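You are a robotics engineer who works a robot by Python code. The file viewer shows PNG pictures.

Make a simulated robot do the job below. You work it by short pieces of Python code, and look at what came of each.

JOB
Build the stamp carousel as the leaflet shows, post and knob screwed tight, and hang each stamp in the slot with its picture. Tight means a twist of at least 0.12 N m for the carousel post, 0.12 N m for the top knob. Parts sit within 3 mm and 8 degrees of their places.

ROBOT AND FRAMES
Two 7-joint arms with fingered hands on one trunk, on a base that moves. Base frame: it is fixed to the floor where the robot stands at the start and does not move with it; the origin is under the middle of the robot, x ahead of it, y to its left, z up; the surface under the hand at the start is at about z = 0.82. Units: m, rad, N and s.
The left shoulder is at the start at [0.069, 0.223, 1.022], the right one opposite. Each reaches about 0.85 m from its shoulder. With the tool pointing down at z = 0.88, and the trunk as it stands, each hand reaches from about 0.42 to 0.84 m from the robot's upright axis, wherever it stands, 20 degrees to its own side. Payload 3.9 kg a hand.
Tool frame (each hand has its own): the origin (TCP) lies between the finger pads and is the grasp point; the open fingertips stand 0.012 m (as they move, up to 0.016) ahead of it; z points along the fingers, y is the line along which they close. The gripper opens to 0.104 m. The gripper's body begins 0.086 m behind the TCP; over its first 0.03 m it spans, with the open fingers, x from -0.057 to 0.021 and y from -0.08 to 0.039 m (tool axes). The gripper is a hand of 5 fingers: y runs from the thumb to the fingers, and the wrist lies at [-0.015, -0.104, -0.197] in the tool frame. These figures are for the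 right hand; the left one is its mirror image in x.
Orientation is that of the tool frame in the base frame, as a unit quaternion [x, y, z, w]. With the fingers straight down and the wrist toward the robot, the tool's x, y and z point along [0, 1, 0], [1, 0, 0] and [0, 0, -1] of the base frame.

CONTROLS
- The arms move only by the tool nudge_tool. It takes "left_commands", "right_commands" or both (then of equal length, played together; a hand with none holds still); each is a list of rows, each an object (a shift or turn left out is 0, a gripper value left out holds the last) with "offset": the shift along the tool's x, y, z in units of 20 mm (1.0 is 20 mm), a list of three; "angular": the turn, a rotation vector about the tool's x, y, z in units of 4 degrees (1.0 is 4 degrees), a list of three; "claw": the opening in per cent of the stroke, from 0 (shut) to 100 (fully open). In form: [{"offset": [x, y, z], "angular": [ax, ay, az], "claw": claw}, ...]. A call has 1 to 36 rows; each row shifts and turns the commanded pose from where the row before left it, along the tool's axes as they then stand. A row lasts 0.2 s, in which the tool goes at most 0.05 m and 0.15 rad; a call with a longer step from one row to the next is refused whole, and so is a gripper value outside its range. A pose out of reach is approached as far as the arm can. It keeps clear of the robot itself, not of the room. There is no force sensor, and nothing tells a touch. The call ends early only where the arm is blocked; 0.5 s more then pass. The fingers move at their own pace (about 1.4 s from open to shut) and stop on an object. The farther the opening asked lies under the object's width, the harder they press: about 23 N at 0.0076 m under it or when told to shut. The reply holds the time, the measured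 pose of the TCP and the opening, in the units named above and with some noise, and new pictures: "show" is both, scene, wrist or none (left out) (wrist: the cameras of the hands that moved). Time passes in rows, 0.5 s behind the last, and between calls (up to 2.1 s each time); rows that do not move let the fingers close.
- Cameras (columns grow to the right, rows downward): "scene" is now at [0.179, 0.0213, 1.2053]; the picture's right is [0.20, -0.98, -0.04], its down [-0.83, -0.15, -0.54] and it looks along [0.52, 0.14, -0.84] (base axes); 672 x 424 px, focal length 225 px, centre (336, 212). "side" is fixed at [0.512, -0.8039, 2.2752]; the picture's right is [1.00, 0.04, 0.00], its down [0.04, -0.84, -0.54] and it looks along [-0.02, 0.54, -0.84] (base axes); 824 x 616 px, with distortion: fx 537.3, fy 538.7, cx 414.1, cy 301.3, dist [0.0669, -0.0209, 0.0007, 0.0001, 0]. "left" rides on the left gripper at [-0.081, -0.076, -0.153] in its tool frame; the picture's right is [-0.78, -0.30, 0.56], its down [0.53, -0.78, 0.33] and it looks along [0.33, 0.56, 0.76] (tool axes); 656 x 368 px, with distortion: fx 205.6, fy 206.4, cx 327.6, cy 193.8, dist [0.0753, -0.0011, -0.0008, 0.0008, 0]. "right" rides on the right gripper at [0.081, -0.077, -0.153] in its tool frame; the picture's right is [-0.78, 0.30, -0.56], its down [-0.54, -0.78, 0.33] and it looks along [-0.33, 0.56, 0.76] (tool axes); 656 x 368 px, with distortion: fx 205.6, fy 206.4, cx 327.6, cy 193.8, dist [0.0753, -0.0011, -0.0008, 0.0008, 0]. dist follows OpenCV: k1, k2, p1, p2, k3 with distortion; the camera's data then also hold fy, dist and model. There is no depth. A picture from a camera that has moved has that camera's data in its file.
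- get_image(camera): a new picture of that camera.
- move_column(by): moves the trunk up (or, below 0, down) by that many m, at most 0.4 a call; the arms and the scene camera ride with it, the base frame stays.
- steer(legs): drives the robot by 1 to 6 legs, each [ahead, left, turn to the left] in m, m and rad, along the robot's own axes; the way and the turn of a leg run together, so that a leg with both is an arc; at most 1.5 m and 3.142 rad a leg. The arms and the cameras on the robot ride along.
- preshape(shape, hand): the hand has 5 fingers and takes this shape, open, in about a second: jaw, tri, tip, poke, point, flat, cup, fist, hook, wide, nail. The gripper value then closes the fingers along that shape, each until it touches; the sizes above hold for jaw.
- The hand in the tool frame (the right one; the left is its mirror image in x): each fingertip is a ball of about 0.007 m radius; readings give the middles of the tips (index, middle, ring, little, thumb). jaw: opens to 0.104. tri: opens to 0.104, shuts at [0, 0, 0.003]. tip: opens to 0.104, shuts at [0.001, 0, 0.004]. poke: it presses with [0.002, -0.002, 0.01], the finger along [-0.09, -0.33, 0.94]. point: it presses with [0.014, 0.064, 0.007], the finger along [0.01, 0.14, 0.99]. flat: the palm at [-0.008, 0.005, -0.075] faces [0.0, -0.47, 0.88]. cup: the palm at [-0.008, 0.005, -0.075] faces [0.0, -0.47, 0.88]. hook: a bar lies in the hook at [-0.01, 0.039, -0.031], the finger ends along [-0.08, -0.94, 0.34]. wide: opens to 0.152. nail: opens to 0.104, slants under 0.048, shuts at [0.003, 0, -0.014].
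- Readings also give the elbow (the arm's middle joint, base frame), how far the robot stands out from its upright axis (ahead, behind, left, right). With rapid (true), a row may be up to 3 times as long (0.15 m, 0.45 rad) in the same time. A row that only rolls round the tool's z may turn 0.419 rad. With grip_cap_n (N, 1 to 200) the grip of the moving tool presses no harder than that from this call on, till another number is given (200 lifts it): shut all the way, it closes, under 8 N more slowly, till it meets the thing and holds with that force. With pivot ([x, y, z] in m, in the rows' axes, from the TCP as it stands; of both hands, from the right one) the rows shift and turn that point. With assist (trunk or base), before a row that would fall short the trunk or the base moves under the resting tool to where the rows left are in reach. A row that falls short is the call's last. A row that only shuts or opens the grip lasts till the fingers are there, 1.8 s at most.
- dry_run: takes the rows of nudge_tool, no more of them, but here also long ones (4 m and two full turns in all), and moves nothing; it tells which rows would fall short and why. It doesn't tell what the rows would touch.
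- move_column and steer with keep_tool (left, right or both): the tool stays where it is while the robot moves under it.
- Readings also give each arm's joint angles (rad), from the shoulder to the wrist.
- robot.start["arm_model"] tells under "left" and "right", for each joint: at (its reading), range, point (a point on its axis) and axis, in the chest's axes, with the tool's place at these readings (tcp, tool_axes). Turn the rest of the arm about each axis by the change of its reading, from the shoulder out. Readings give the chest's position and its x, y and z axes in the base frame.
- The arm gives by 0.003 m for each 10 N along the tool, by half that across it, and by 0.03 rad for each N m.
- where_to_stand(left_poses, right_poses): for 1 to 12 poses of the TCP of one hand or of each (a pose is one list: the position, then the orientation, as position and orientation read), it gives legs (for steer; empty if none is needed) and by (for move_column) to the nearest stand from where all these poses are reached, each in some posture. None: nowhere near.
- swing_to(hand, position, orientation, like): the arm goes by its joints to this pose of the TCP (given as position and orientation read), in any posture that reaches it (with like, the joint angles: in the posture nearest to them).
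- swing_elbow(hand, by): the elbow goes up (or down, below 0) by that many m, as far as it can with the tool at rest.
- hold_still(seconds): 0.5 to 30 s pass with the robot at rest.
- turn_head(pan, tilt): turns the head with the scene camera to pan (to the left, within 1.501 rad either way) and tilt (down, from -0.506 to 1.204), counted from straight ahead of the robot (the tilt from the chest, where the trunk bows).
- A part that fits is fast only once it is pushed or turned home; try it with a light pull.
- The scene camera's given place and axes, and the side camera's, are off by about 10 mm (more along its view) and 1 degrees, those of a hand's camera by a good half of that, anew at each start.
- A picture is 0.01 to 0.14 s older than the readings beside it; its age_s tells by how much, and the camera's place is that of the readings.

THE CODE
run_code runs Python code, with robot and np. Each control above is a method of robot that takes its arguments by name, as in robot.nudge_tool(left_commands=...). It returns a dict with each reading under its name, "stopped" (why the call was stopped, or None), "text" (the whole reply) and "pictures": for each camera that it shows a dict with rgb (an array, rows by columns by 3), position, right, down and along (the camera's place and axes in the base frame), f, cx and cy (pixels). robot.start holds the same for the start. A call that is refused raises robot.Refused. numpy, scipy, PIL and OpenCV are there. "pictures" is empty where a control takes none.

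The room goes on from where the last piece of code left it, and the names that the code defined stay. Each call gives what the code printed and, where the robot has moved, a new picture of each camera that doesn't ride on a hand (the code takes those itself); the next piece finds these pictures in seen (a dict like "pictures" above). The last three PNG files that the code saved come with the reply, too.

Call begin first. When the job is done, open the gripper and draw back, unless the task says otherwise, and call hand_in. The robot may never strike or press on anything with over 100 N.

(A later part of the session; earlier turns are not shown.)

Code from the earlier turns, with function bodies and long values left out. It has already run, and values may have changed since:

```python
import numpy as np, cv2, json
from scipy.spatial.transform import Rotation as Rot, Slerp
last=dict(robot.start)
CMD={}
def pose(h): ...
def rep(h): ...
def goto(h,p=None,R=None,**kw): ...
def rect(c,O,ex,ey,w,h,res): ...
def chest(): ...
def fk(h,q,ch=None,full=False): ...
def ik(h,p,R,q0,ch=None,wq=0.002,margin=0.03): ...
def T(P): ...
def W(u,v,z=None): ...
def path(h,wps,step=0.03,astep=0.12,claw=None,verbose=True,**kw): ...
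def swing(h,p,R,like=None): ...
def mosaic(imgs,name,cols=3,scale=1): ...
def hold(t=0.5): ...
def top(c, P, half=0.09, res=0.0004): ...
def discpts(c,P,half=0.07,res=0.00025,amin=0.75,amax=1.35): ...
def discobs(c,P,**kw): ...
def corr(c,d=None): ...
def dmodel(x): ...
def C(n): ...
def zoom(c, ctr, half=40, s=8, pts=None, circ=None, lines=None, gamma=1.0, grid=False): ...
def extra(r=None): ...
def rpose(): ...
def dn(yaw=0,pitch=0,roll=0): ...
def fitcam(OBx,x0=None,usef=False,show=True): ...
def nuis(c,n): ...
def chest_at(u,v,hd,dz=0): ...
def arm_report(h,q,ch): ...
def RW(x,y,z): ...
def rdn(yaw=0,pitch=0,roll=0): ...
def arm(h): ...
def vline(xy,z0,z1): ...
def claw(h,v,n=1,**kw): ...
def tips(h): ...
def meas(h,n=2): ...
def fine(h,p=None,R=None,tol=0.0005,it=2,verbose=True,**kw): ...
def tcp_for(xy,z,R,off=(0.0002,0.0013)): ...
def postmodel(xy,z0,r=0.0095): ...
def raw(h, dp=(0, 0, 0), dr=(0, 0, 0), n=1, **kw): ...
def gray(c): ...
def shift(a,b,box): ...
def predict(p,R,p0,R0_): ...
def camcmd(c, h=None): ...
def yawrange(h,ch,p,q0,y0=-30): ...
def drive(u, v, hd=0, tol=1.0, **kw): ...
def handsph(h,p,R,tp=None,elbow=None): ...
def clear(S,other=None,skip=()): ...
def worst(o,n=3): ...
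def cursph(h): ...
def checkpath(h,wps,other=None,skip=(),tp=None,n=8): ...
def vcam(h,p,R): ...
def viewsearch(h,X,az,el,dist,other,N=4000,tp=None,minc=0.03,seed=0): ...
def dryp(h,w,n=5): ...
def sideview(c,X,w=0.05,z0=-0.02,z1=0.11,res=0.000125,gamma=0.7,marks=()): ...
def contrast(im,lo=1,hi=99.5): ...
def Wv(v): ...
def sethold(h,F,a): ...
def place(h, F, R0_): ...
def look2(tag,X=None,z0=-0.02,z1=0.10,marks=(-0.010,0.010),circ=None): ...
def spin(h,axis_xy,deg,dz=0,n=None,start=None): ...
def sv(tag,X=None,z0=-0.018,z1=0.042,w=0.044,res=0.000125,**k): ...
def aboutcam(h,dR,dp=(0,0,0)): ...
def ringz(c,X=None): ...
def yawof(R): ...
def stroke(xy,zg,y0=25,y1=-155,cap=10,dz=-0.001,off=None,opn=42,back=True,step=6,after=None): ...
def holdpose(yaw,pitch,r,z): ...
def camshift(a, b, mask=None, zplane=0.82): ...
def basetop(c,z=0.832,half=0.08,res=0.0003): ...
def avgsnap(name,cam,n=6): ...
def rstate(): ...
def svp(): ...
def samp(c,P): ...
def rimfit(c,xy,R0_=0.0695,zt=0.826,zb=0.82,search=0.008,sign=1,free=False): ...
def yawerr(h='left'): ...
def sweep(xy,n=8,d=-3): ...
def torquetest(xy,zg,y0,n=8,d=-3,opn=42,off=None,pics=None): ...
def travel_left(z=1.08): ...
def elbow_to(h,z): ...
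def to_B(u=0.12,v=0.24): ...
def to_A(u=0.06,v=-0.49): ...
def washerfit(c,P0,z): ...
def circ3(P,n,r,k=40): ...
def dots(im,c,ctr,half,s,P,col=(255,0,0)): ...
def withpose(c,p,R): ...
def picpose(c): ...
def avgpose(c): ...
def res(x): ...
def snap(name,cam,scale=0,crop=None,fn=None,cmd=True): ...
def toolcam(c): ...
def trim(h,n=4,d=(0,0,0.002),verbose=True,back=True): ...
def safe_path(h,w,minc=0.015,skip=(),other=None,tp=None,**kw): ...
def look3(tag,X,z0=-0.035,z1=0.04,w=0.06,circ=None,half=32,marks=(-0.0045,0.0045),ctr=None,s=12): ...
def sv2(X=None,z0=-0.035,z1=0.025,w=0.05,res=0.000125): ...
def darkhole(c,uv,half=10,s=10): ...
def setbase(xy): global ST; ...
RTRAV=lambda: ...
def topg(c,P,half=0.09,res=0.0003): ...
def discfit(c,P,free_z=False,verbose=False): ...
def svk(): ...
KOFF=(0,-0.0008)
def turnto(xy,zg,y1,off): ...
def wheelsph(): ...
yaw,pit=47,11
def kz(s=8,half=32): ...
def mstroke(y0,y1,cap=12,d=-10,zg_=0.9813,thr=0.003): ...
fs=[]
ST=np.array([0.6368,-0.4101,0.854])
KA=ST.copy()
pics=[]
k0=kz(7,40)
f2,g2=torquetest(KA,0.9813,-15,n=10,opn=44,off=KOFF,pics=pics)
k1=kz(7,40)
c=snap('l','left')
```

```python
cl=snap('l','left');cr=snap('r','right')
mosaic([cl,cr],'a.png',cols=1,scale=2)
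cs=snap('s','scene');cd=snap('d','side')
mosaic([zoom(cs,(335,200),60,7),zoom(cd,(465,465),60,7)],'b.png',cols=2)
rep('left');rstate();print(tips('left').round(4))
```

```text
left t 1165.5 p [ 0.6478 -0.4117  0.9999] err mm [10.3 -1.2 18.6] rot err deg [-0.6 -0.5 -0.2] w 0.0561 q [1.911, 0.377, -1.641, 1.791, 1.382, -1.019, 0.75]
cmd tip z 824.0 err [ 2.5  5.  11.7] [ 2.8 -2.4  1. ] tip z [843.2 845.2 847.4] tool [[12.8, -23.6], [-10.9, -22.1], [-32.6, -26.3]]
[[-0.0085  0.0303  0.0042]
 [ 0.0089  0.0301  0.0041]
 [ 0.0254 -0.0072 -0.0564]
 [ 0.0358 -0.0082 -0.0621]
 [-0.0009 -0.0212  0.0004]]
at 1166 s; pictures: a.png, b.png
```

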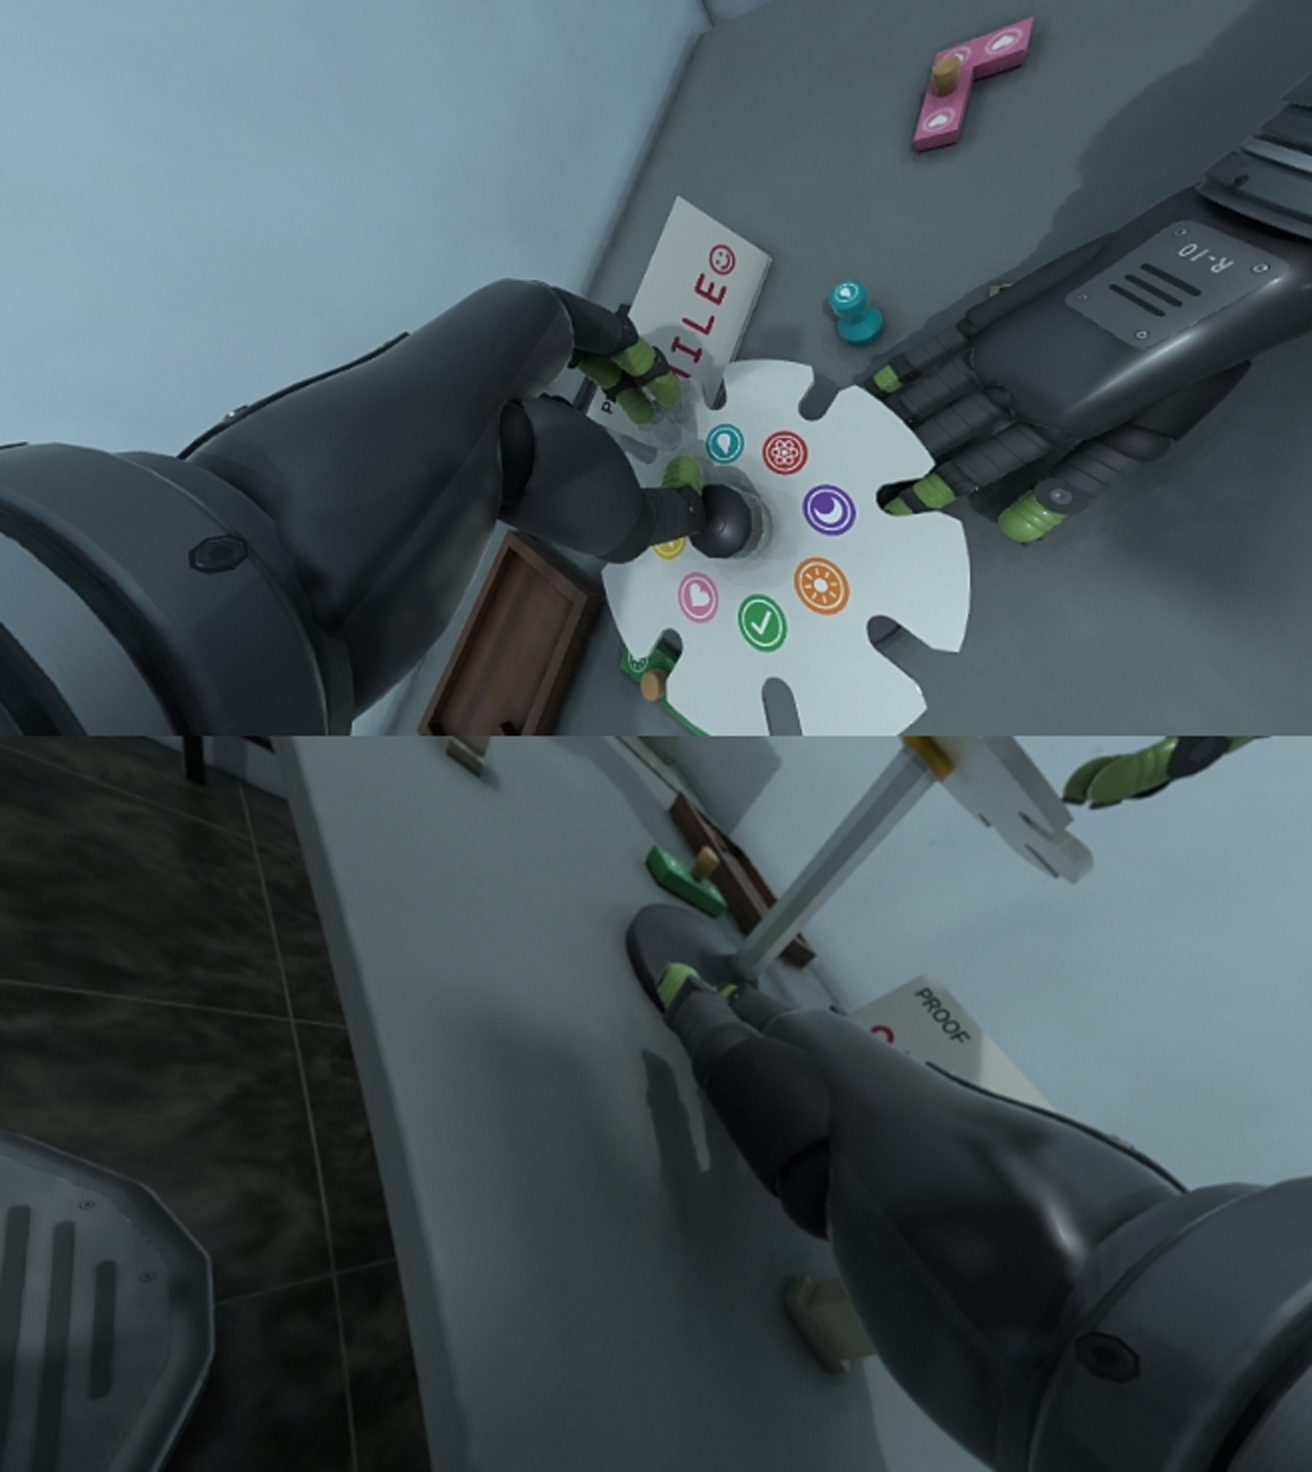

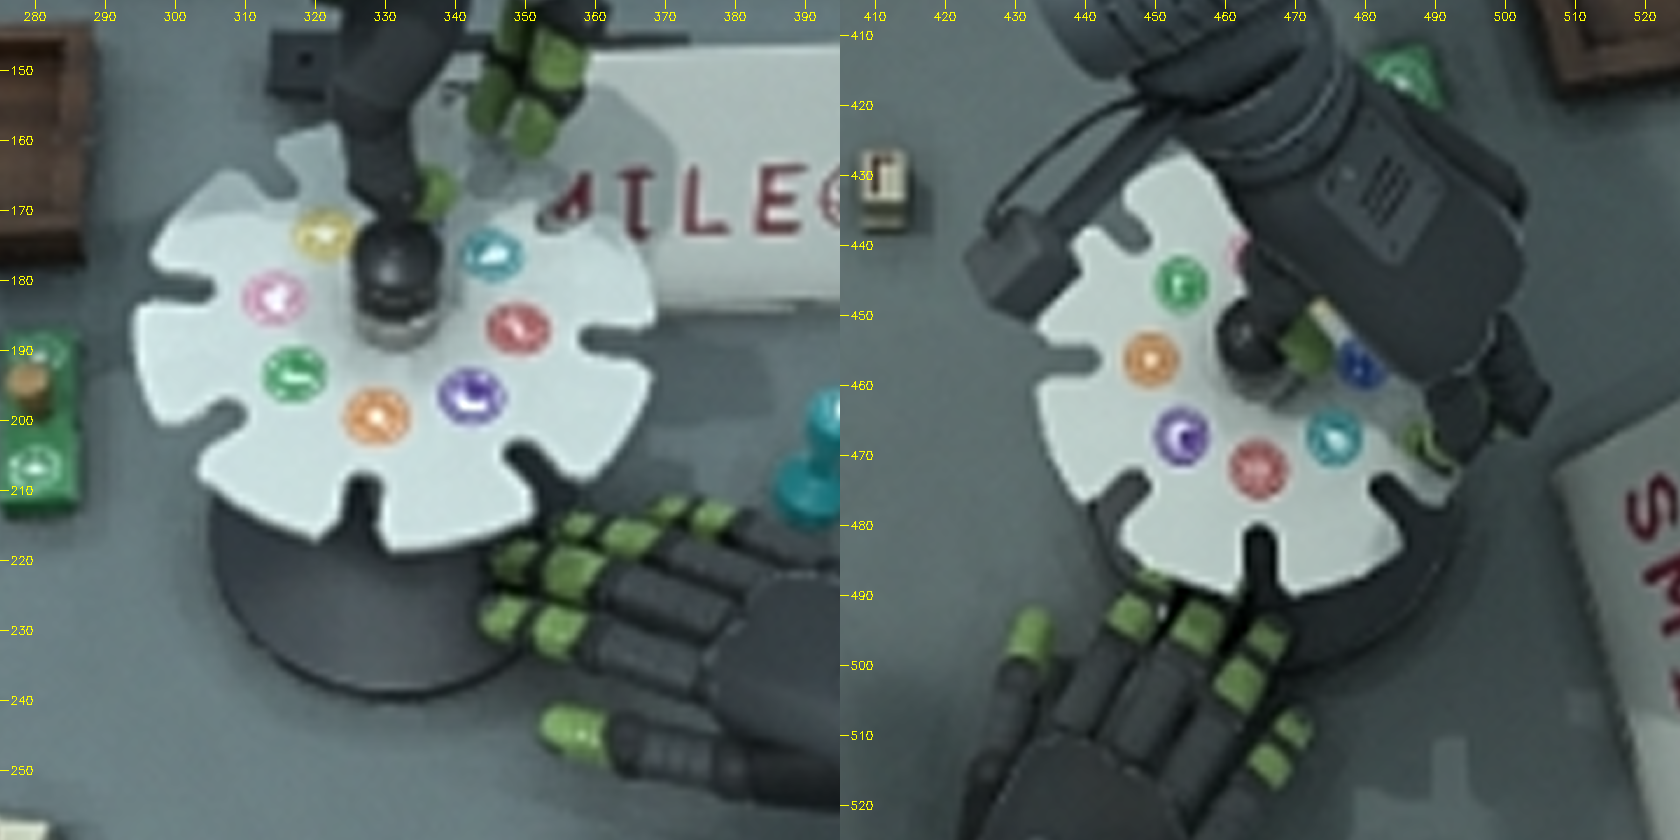

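```python
ty=CMD['left'][1][:,1]
for k in range(7):
    goto('left',CMD['left'][0]+ty*0.003+[0,0,0.002],None,verbose=False,step=0.002)
    p,R=pose('left');print(k,'err',((p-CMD['left'][0])*1000).round(1),'p',(p*1000).round(1),'thumb',(tips('left')[4]*1000).round(1));rstate()
cl=snap('l','left');cr=snap('r','right')
mosaic([cl,cr],'a.png',cols=1,scale=2)
```

```text
0 err [ 8.4 -0.6  9.1] p [ 648.4 -412.7  992.4] thumb [ -4.4 -13.7  -4.2]
cmd tip z 824.0 err [1.8 4.5 9.3] [ 2.8 -2.1  1. ] tip z [840.6 839.8 840.3] tool [[12.8, -23.6], [-11.1, -20.1], [-33.9, -22.7]]
1 err [ 6.2 -0.9  8.8] p [ 648.8 -414.5  994.1] thumb [ -2.5 -14.8  -3.5]
cmd tip z 824.0 err [1.7 4.3 9.1] [ 2.8 -2.1  1. ] tip z [840.4 839.6 841.6] tool [[12.8, -23.6], [-11.1, -20.1], [-33.7, -24.1]]
2 err [ 7.8 -0.9  7.4] p [ 653.  -416.1  994.7] thumb [ -1.9 -16.8  -2.6]
cmd tip z 824.0 err [1.8 4.3 9.3] [ 2.8 -2.2  0.9] tip z [840.6 839.2 839.9] tool [[12.8, -23.6], [-10.8, -19.1], [-32.0, -22.1]]
3 err [5.5 0.7 4.7] p [ 653.2 -416.1  994. ] thumb [ -0.6 -19.1  -2.6]
cmd tip z 824.0 err [1.7 4.2 9.1] [ 2.7 -2.   0.9] tip z [840.2 838.7 840.8] tool [[12.8, -23.6], [-10.8, -19.1], [-32.7, -23.5]]
4 err [6.5 0.3 3.2] p [ 656.8 -418.   994.5] thumb [ -0.8 -22.   -2.3]
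cmd tip z 824.0 err [1.8 4.1 8.9] [ 2.7 -2.   0.9] tip z [840.  838.5 840.6] tool [[12.8, -23.6], [-10.8, -19.1], [-32.7, -23.5]]
5 err [6.1 0.8 1.7] p [ 658.9 -419.1  995. ] thumb [ -0.8 -22.7  -2. ]
cmd tip z 824.0 err [2.  2.6 9.5] [ 2.6 -2.   0.9] tip z [840.5 839.  841.2] tool [[12.8, -23.6], [-10.8, -19.1], [-32.7, -23.5]]
6 err [ 2.8 -0.3  5.5] p [ 658.2 -421.8 1000.8] thumb [ -2.8 -29.   -1.1]
cmd tip z 824.0 err [1.2 3.7 8.7] [ 2.3 -1.8  0.7] tip z [839.1 836.2 839.8] tool [[12.8, -23.6], [-11.3, -18.2], [-32.7, -23.5]]
at 1173 s; pictures: scene, side, a.png
```

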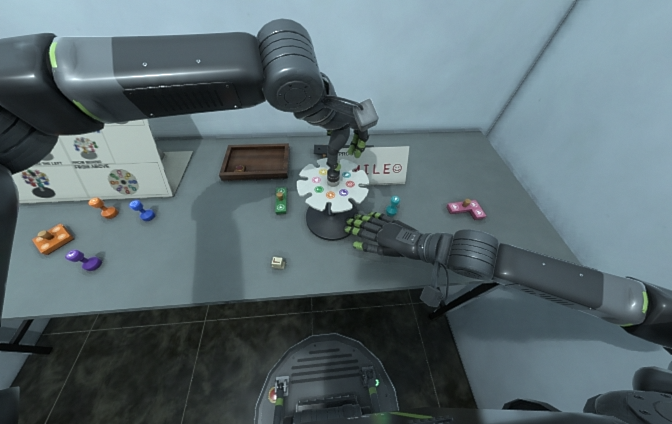

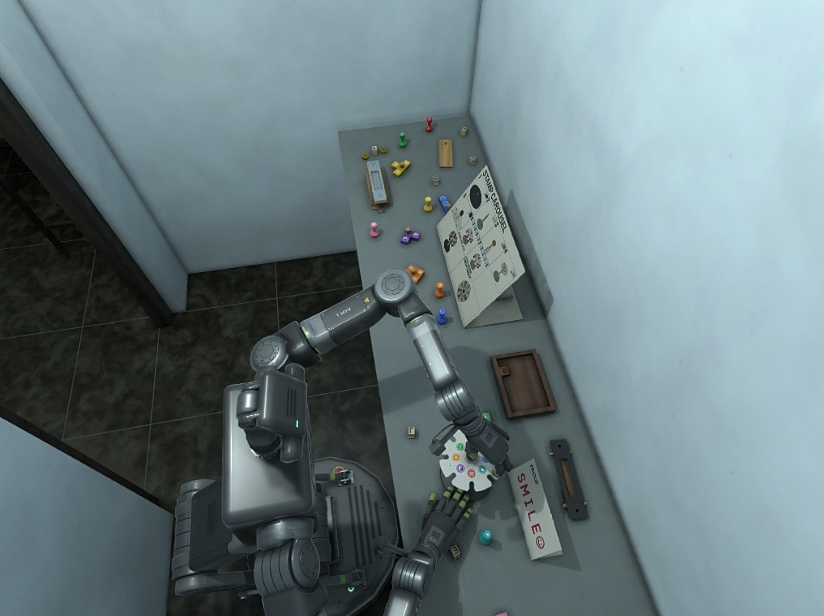

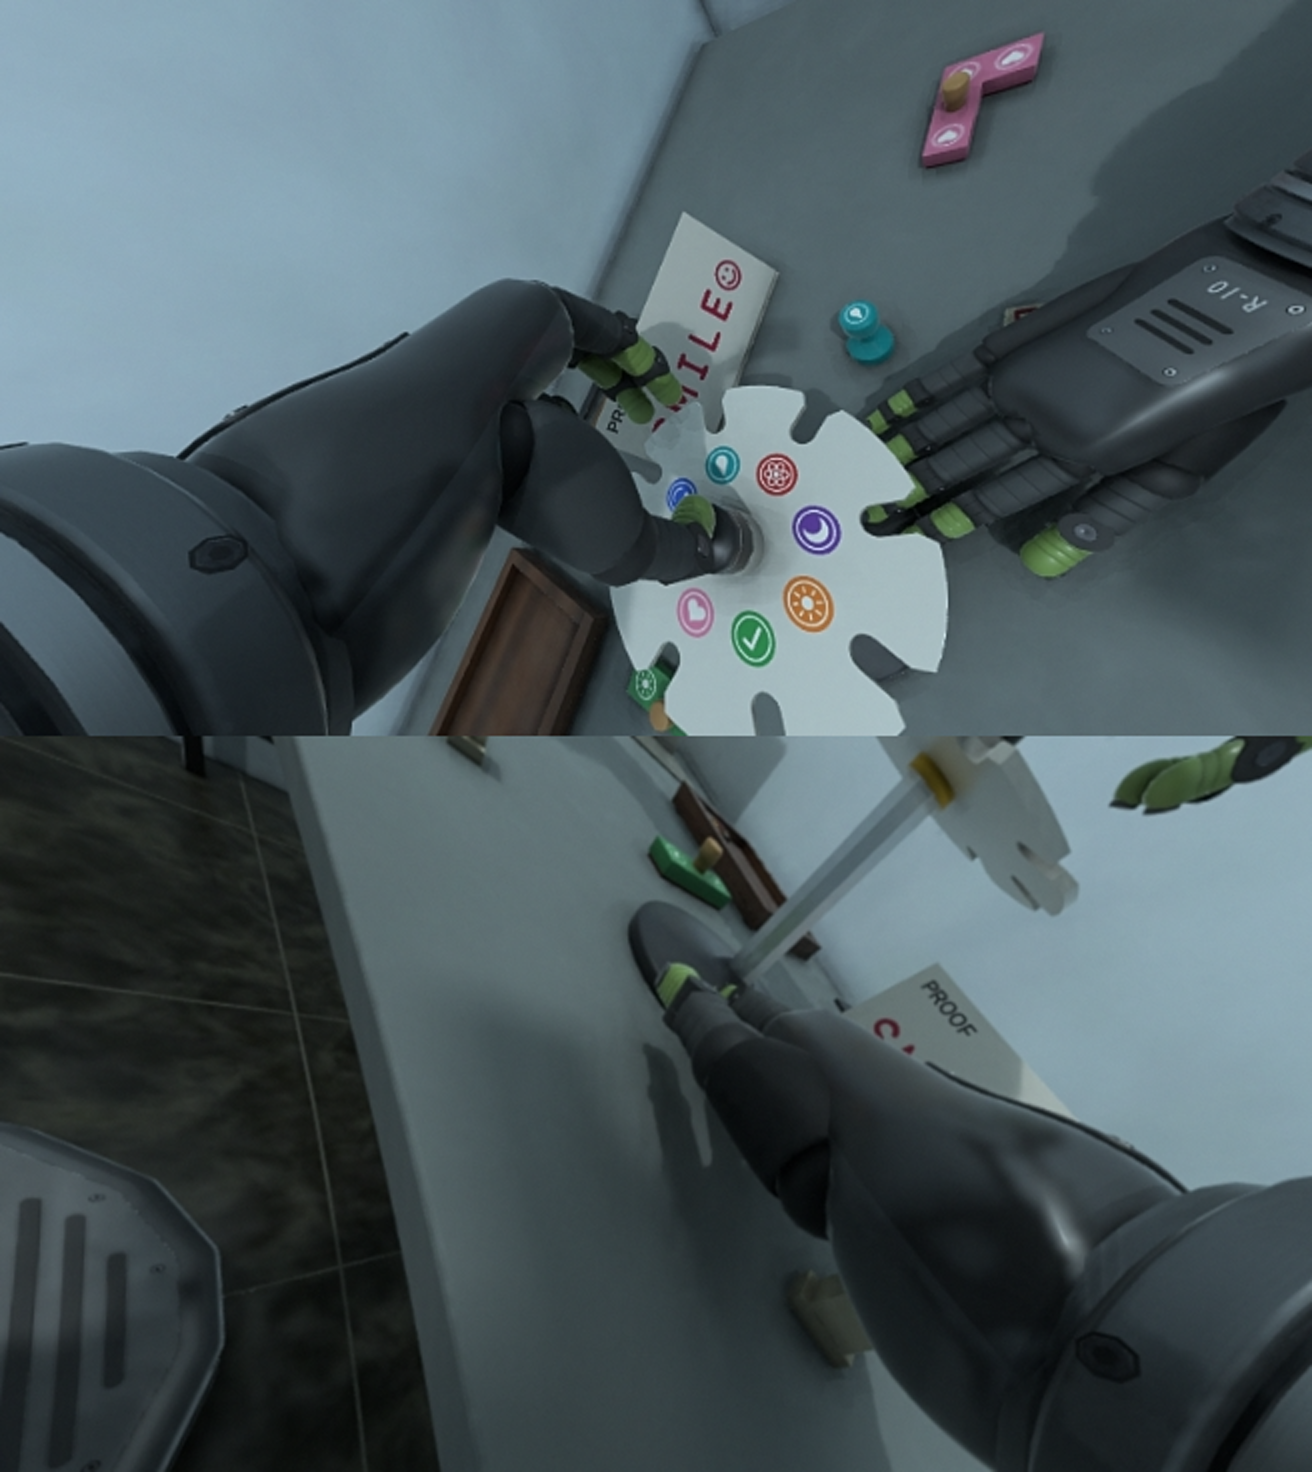

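```python
for k in range(4):
    goto('left',CMD['left'][0]+ty*0.001+[0,0,0.004],None,verbose=False,step=0.002)
    p,R=pose('left');print(k,'err',((p-CMD['left'][0])*1000).round(1),'p',(p*1000).round(1),'thumb',(tips('left')[4]*1000).round(1));rstate()
goto('left',np.r_[ST[:2],1.04],None,step=0.01);trim('left',6)
goto('right',*holdpose(yaw,pit,0.044,0.850),step=0.003,verbose=False);trim('right');rstate()
cl=snap('l','left');cr=snap('r','right')
for g0 in [(0.63,-0.408),(0.625,-0.405)]: print(discfit(cl,np.r_[g0,0.957]))
mosaic([cl,cr],'a.png',cols=1,scale=2)
```

```text
0 err [ 1.6 -0.   3.2] p [ 657.9 -422.  1002.5] thumb [ -2.3 -26.5   1.2]
cmd tip z 824.0 err [1.1 2.  7.1] [ 2.1 -1.6  0.4] tip z [837.2 835.2 837.7] tool [[12.8, -23.6], [-11.8, -18.8], [-32.7, -23.5]]
1 err [ 1.1  2.1 -0.1] p [ 658.2 -420.4 1003.2] thumb [  1.7 -36.8   3.1]
cmd tip z 824.0 err [0.7 2.  7. ] [ 2.1 -1.6  0.4] tip z [837.1 835.1 837.6] tool [[12.8, -23.6], [-11.8, -18.8], [-32.7, -23.5]]
2 err [1.6 0.8 0.9] p [ 659.6 -422.2 1008.2] thumb [  0.6 -29.3   3.4]
cmd tip z 824.0 err [1.  1.7 7.1] [ 2.1 -1.6  0.3] tip z [837.2 835.3 837.8] tool [[12.8, -23.6], [-11.8, -18.8], [-32.7, -23.5]]
3 err [0.6 0.6 0.9] p [ 659.4 -422.9 1012.2] thumb [  0.6 -29.3   3.4]
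cmd tip z 824.0 err [0.7 1.6 7.2] [ 2.1 -1.5  0.3] tip z [837.3 836.2 837.7] tool [[12.8, -23.6], [-10.9, -20.0], [-32.7, -23.5]]
left t 1179.4 p [ 0.6374 -0.4078  1.0401] err mm [0.6 2.3 0.1] rot err deg [-0.4 -0.1 -0. ] w 0.0461 q [1.948, 0.387, -1.585, 1.782, 1.459, -1.089, 0.717]
trim left [0.4 2.1 0.1] [-0.3  -0.02 -0.03]
trim right [ 0.  -0.5  0.2] [ 0.12  0.13 -0.16]
cmd tip z 850.0 err [ 0.5 -0.6 -1.5] [ 0.1  0.2 -0.2] tip z [850.6 848.5 850.7] tool [[12.8, -23.6], [-10.4, -19.6], [-32.7, -23.5]]
(array([ 0.6299, -0.4027,  0.957 ]), np.float64(-0.7814131792628629), ['blue', 'teal', 'red', 'pink', 'purple', 'green', 'orange'], np.float64(0.29))
(array([ 0.6299, -0.4027,  0.957 ]), np.float64(-0.7814131793965196), ['blue', 'teal', 'red', 'pink', 'purple', 'green', 'orange'], np.float64(0.29))
at 1189 s; pictures: scene, side, a.png
```

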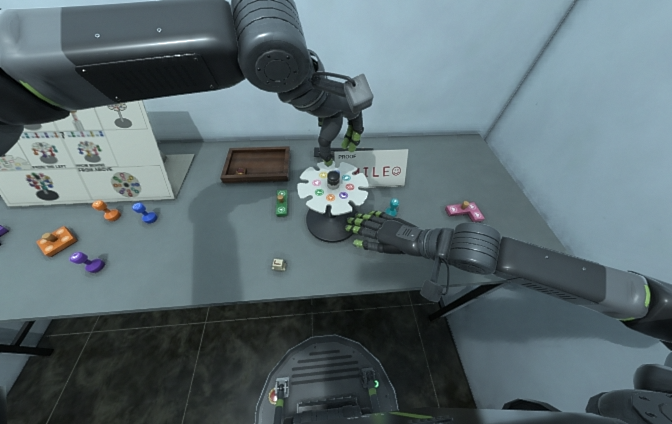

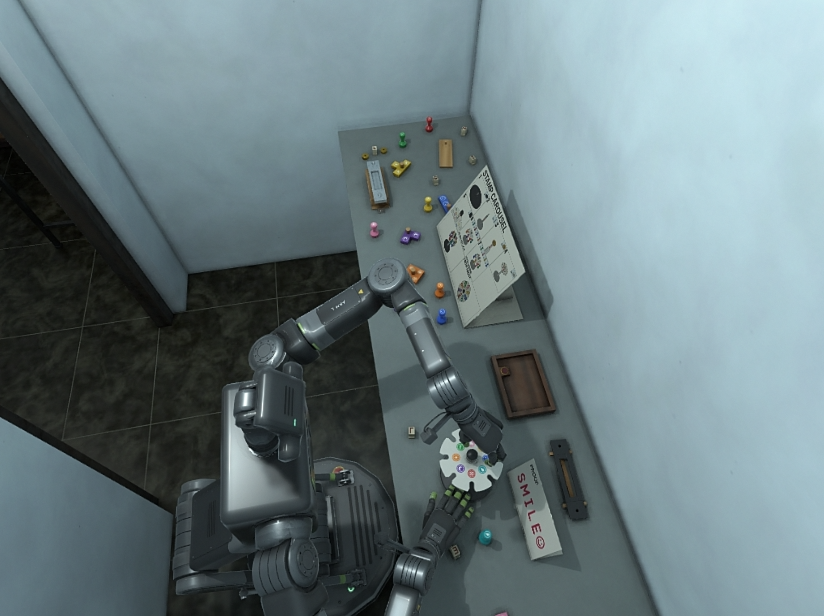

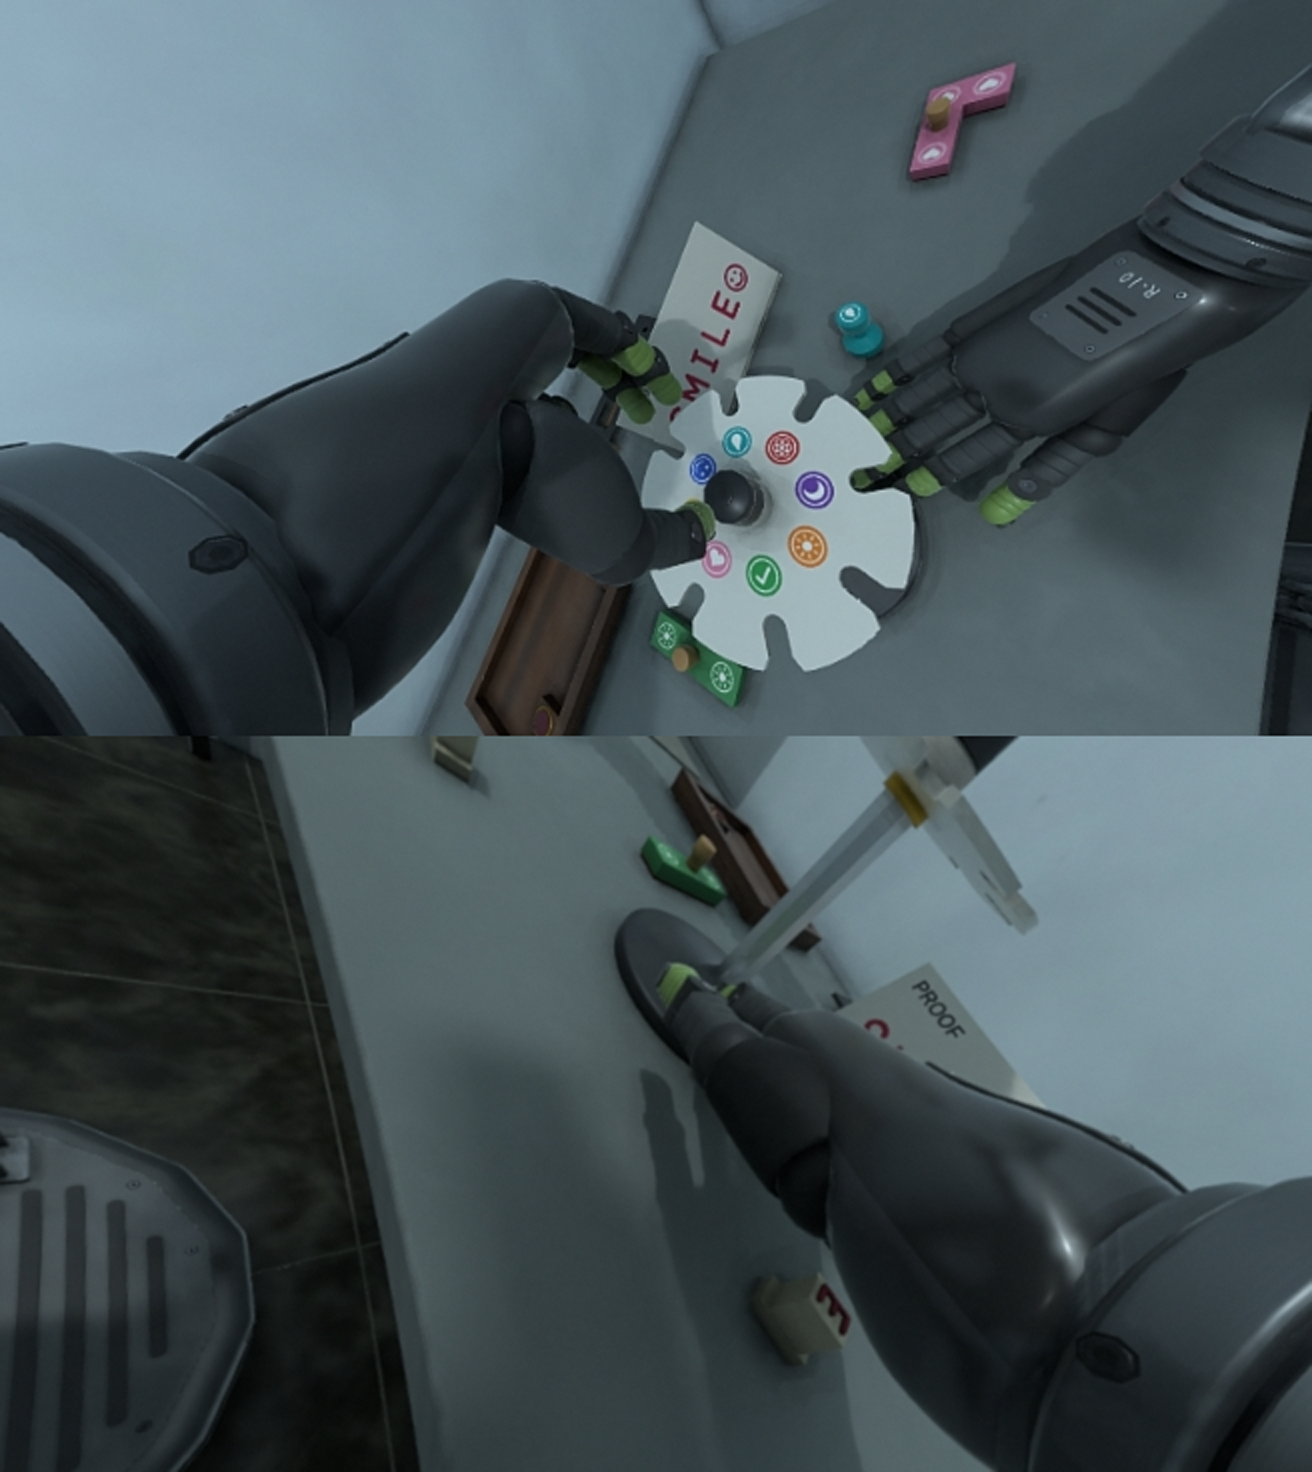

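```python
fs=[]
for yv in (-45,-90,-10,-45):
    turnto(np.r_[0.630,-0.403],1.02,yv,KOFF);c=snap('l','left');f=discfit(c,np.r_[0.630,-0.403,0.957]);print(yv,f);fs.append(f[0])
print(np.mean(fs,0))
print('still',[round(yawerr(),2) for k in range(5)])
def lag2():
    p,R=pose('left');return round(yawerr(),2),round(np.degrees(Rot.from_matrix(R@CMD['left'][1].T).as_rotvec())[2],2),last['left_joint angles'][6]
o=[]
for k in range(10):
    path('left',spin('left',np.r_[0.630,-0.403],-0.5,0,1),verbose=False);o.append(lag2())
print(o)
```

```text
-45 (array([ 0.631 , -0.4015,  0.957 ]), np.float64(-0.785811038044649), ['blue', 'teal', 'red', 'purple', 'green', 'orange'], np.float64(0.59))
-90 (array([ 0.6305, -0.4017,  0.957 ]), np.float64(-0.7862914470699156), ['blue', 'red', 'pink', 'purple', 'green', 'orange'], np.float64(0.99))
-10 (array([ 0.6309, -0.4022,  0.957 ]), np.float64(-0.7856536457390675), ['blue', 'red', 'purple', 'orange'], np.float64(0.22))
-45 (array([ 0.6304, -0.4024,  0.957 ]), np.float64(-0.782833657045142), ['blue', 'teal', 'red', 'purple', 'green', 'orange'], np.float64(0.51))
[ 0.6307 -0.402   0.957 ]
still [np.float64(-0.14), np.float64(-0.14), np.float64(-0.14), np.float64(-0.14), np.float64(-0.14)]
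[(np.float64(-0.08), np.float64(-0.05), 0.74), (np.float64(-0.1), np.float64(0.04), 0.728), (np.float64(-0.1), np.float64(-0.13), 0.712), (np.float64(-0.03), np.float64(0.12), 0.705), (np.float64(-0.1), np.float64(-0.05), 0.688), (np.float64(-0.08), np.float64(-0.16), 0.672), (np.float64(-0.1), np.float64(0.08), 0.665), (np.float64(-0.14), np.float64(-0.09), 0.649), (np.float64(-0.1), np.float64(-0.1), 0.639), (np.float64(-0.08), np.float64(-0.26), 0.62)]
at 1202 s; pictures: scene, side
```

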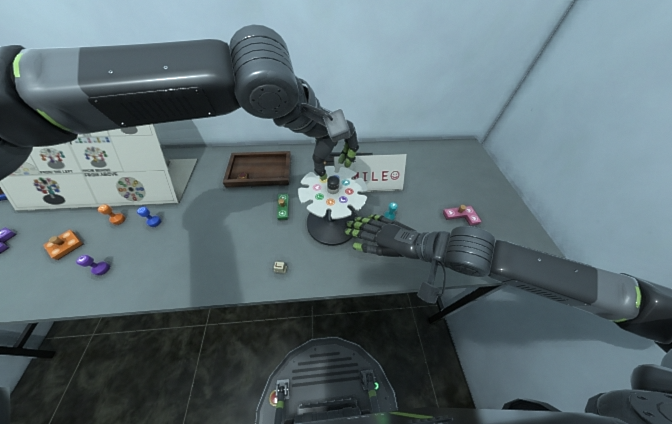

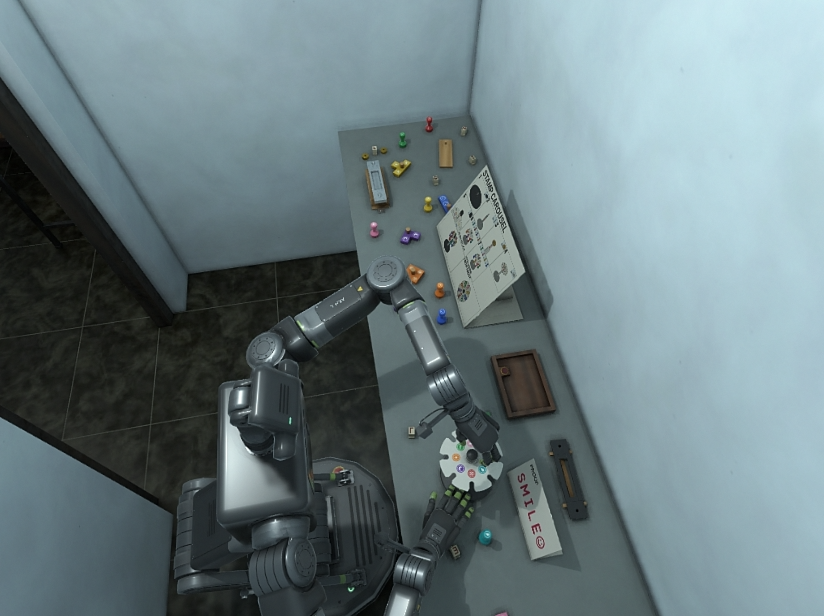

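```python
setbase((0.6307,-0.4021));KA=ST.copy()
goto('right',*holdpose(yaw,pit,0.044,0.845),step=0.004,verbose=False)
goto('right',*holdpose(yaw,pit,0.044,0.827),step=0.003,verbose=False);rstate()
turnto(KA,1.0,-36,KOFF);turnto(KA,0.9810,-36,KOFF);trim('left',4,d=(0,0,0.002))
def fine(y0,n,base=None,lim=0.23,d=-1.0):
    o=[];t0=tips('left')[[0,1,4],:2].copy()
    for k in range(n):
        path('left',spin('left',KA,d,0,1),verbose=False);e=yawerr();t=tips('left')[[0,1,4],:2]
        o.append(e)
        if base is not None:
            tq=np.radians(np.mean(o[-3:])-base)/0.03
            print(k,'lag',round(e,2),'Nm',round(tq,2),'dtips',((t-t0)*1000).round(1).ravel().tolist())
            if np.abs(t-t0).max()>0.0028 or (tq>lim and k>=4): break
    return np.array(o)
turnto(KA,0.9810,-40,KOFF);fr=fine(-40,12);print(fr.round(2),fr.mean(),fr.std())
turnto(KA,0.9810,-36,KOFF);turnto(KA,0.9810,-40,KOFF)
k0=kz(7,40)
claw('left',0,grip_cap_n=6);hold(0.5);claw('left',0,grip_cap_n=16);hold(0.5);print(last['left_gripper_width'],(tips('left')[[0,1,4]]*1000).round(1).tolist(),yawerr())
k1=kz(7,40)
gr=fine(-40,13,fr.mean())
k2=kz(7,40)
t=tips('left')
if t[4,1]<-0.012: claw('left',44)
else: print('thumb crossed; not opening')
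k3=kz(7,40);rstate()
mosaic([k0,k1,k2,k3],'a.png',cols=2)
```

```text
cmd tip z 827.0 err [-0.3  0.2  4.3] [ 1.  -0.7  0. ] tip z [836.9 837.2 837.5] tool [[12.5, -24.9], [-10.8, -22.8], [-33.7, -25.4]]
trim left [0.3 0.  0.3] [-0.05  0.24  0.01]
[ 0.1   0.05  0.13  0.09  0.05  0.    0.01 -0.08 -0.01 -0.02  0.01 -0.09] 0.018394699530913845 0.06503099509979564
0.0207 [[-9.4, 14.3, 3.7], [8.7, 14.5, 4.0], [0.1, -19.8, 2.5]] 0.34079124811696376
0 lag 0.07 Nm 0.03 dtips [0.0, 0.0, 0.0, 0.0, 0.0, 0.0]
1 lag 0.07 Nm 0.03 dtips [0.0, 0.0, 0.0, 0.0, -1.1, -0.3]
2 lag 0.04 Nm 0.03 dtips [0.0, 0.0, 0.0, 0.0, -1.1, -0.3]
3 lag 0.14 Nm 0.04 dtips [1.2, -0.7, 0.0, 0.0, -1.1, -0.3]
4 lag 0.14 Nm 0.05 dtips [1.2, -0.7, 0.0, 0.0, -1.1, -0.3]
5 lag 0.4 Nm 0.12 dtips [1.1, 0.7, 0.0, -0.8, -1.1, -0.3]
6 lag 0.38 Nm 0.17 dtips [1.1, 0.7, 0.0, 0.7, -1.1, -0.3]
7 lag 0.32 Nm 0.2 dtips [1.1, 0.7, 0.8, -0.3, -1.1, -0.3]
8 lag 0.48 Nm 0.22 dtips [1.1, 0.7, 0.8, -0.3, -1.1, -0.3]
9 lag 0.29 Nm 0.2 dtips [0.7, 0.9, 0.5, 0.5, -1.2, 0.7]
10 lag 0.85 Nm 0.3 dtips [-0.3, 0.1, -0.3, -0.7, -1.3, -0.1]
cmd tip z 827.0 err [-0.7  1.2  6.8] [ 1.5 -1.3  0.1] tip z [840.  837.7 839.6] tool [[12.5, -24.7], [-11.5, -20.0], [-32.9, -23.9]]
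at 1233 s; pictures: scene, side, a.png
```

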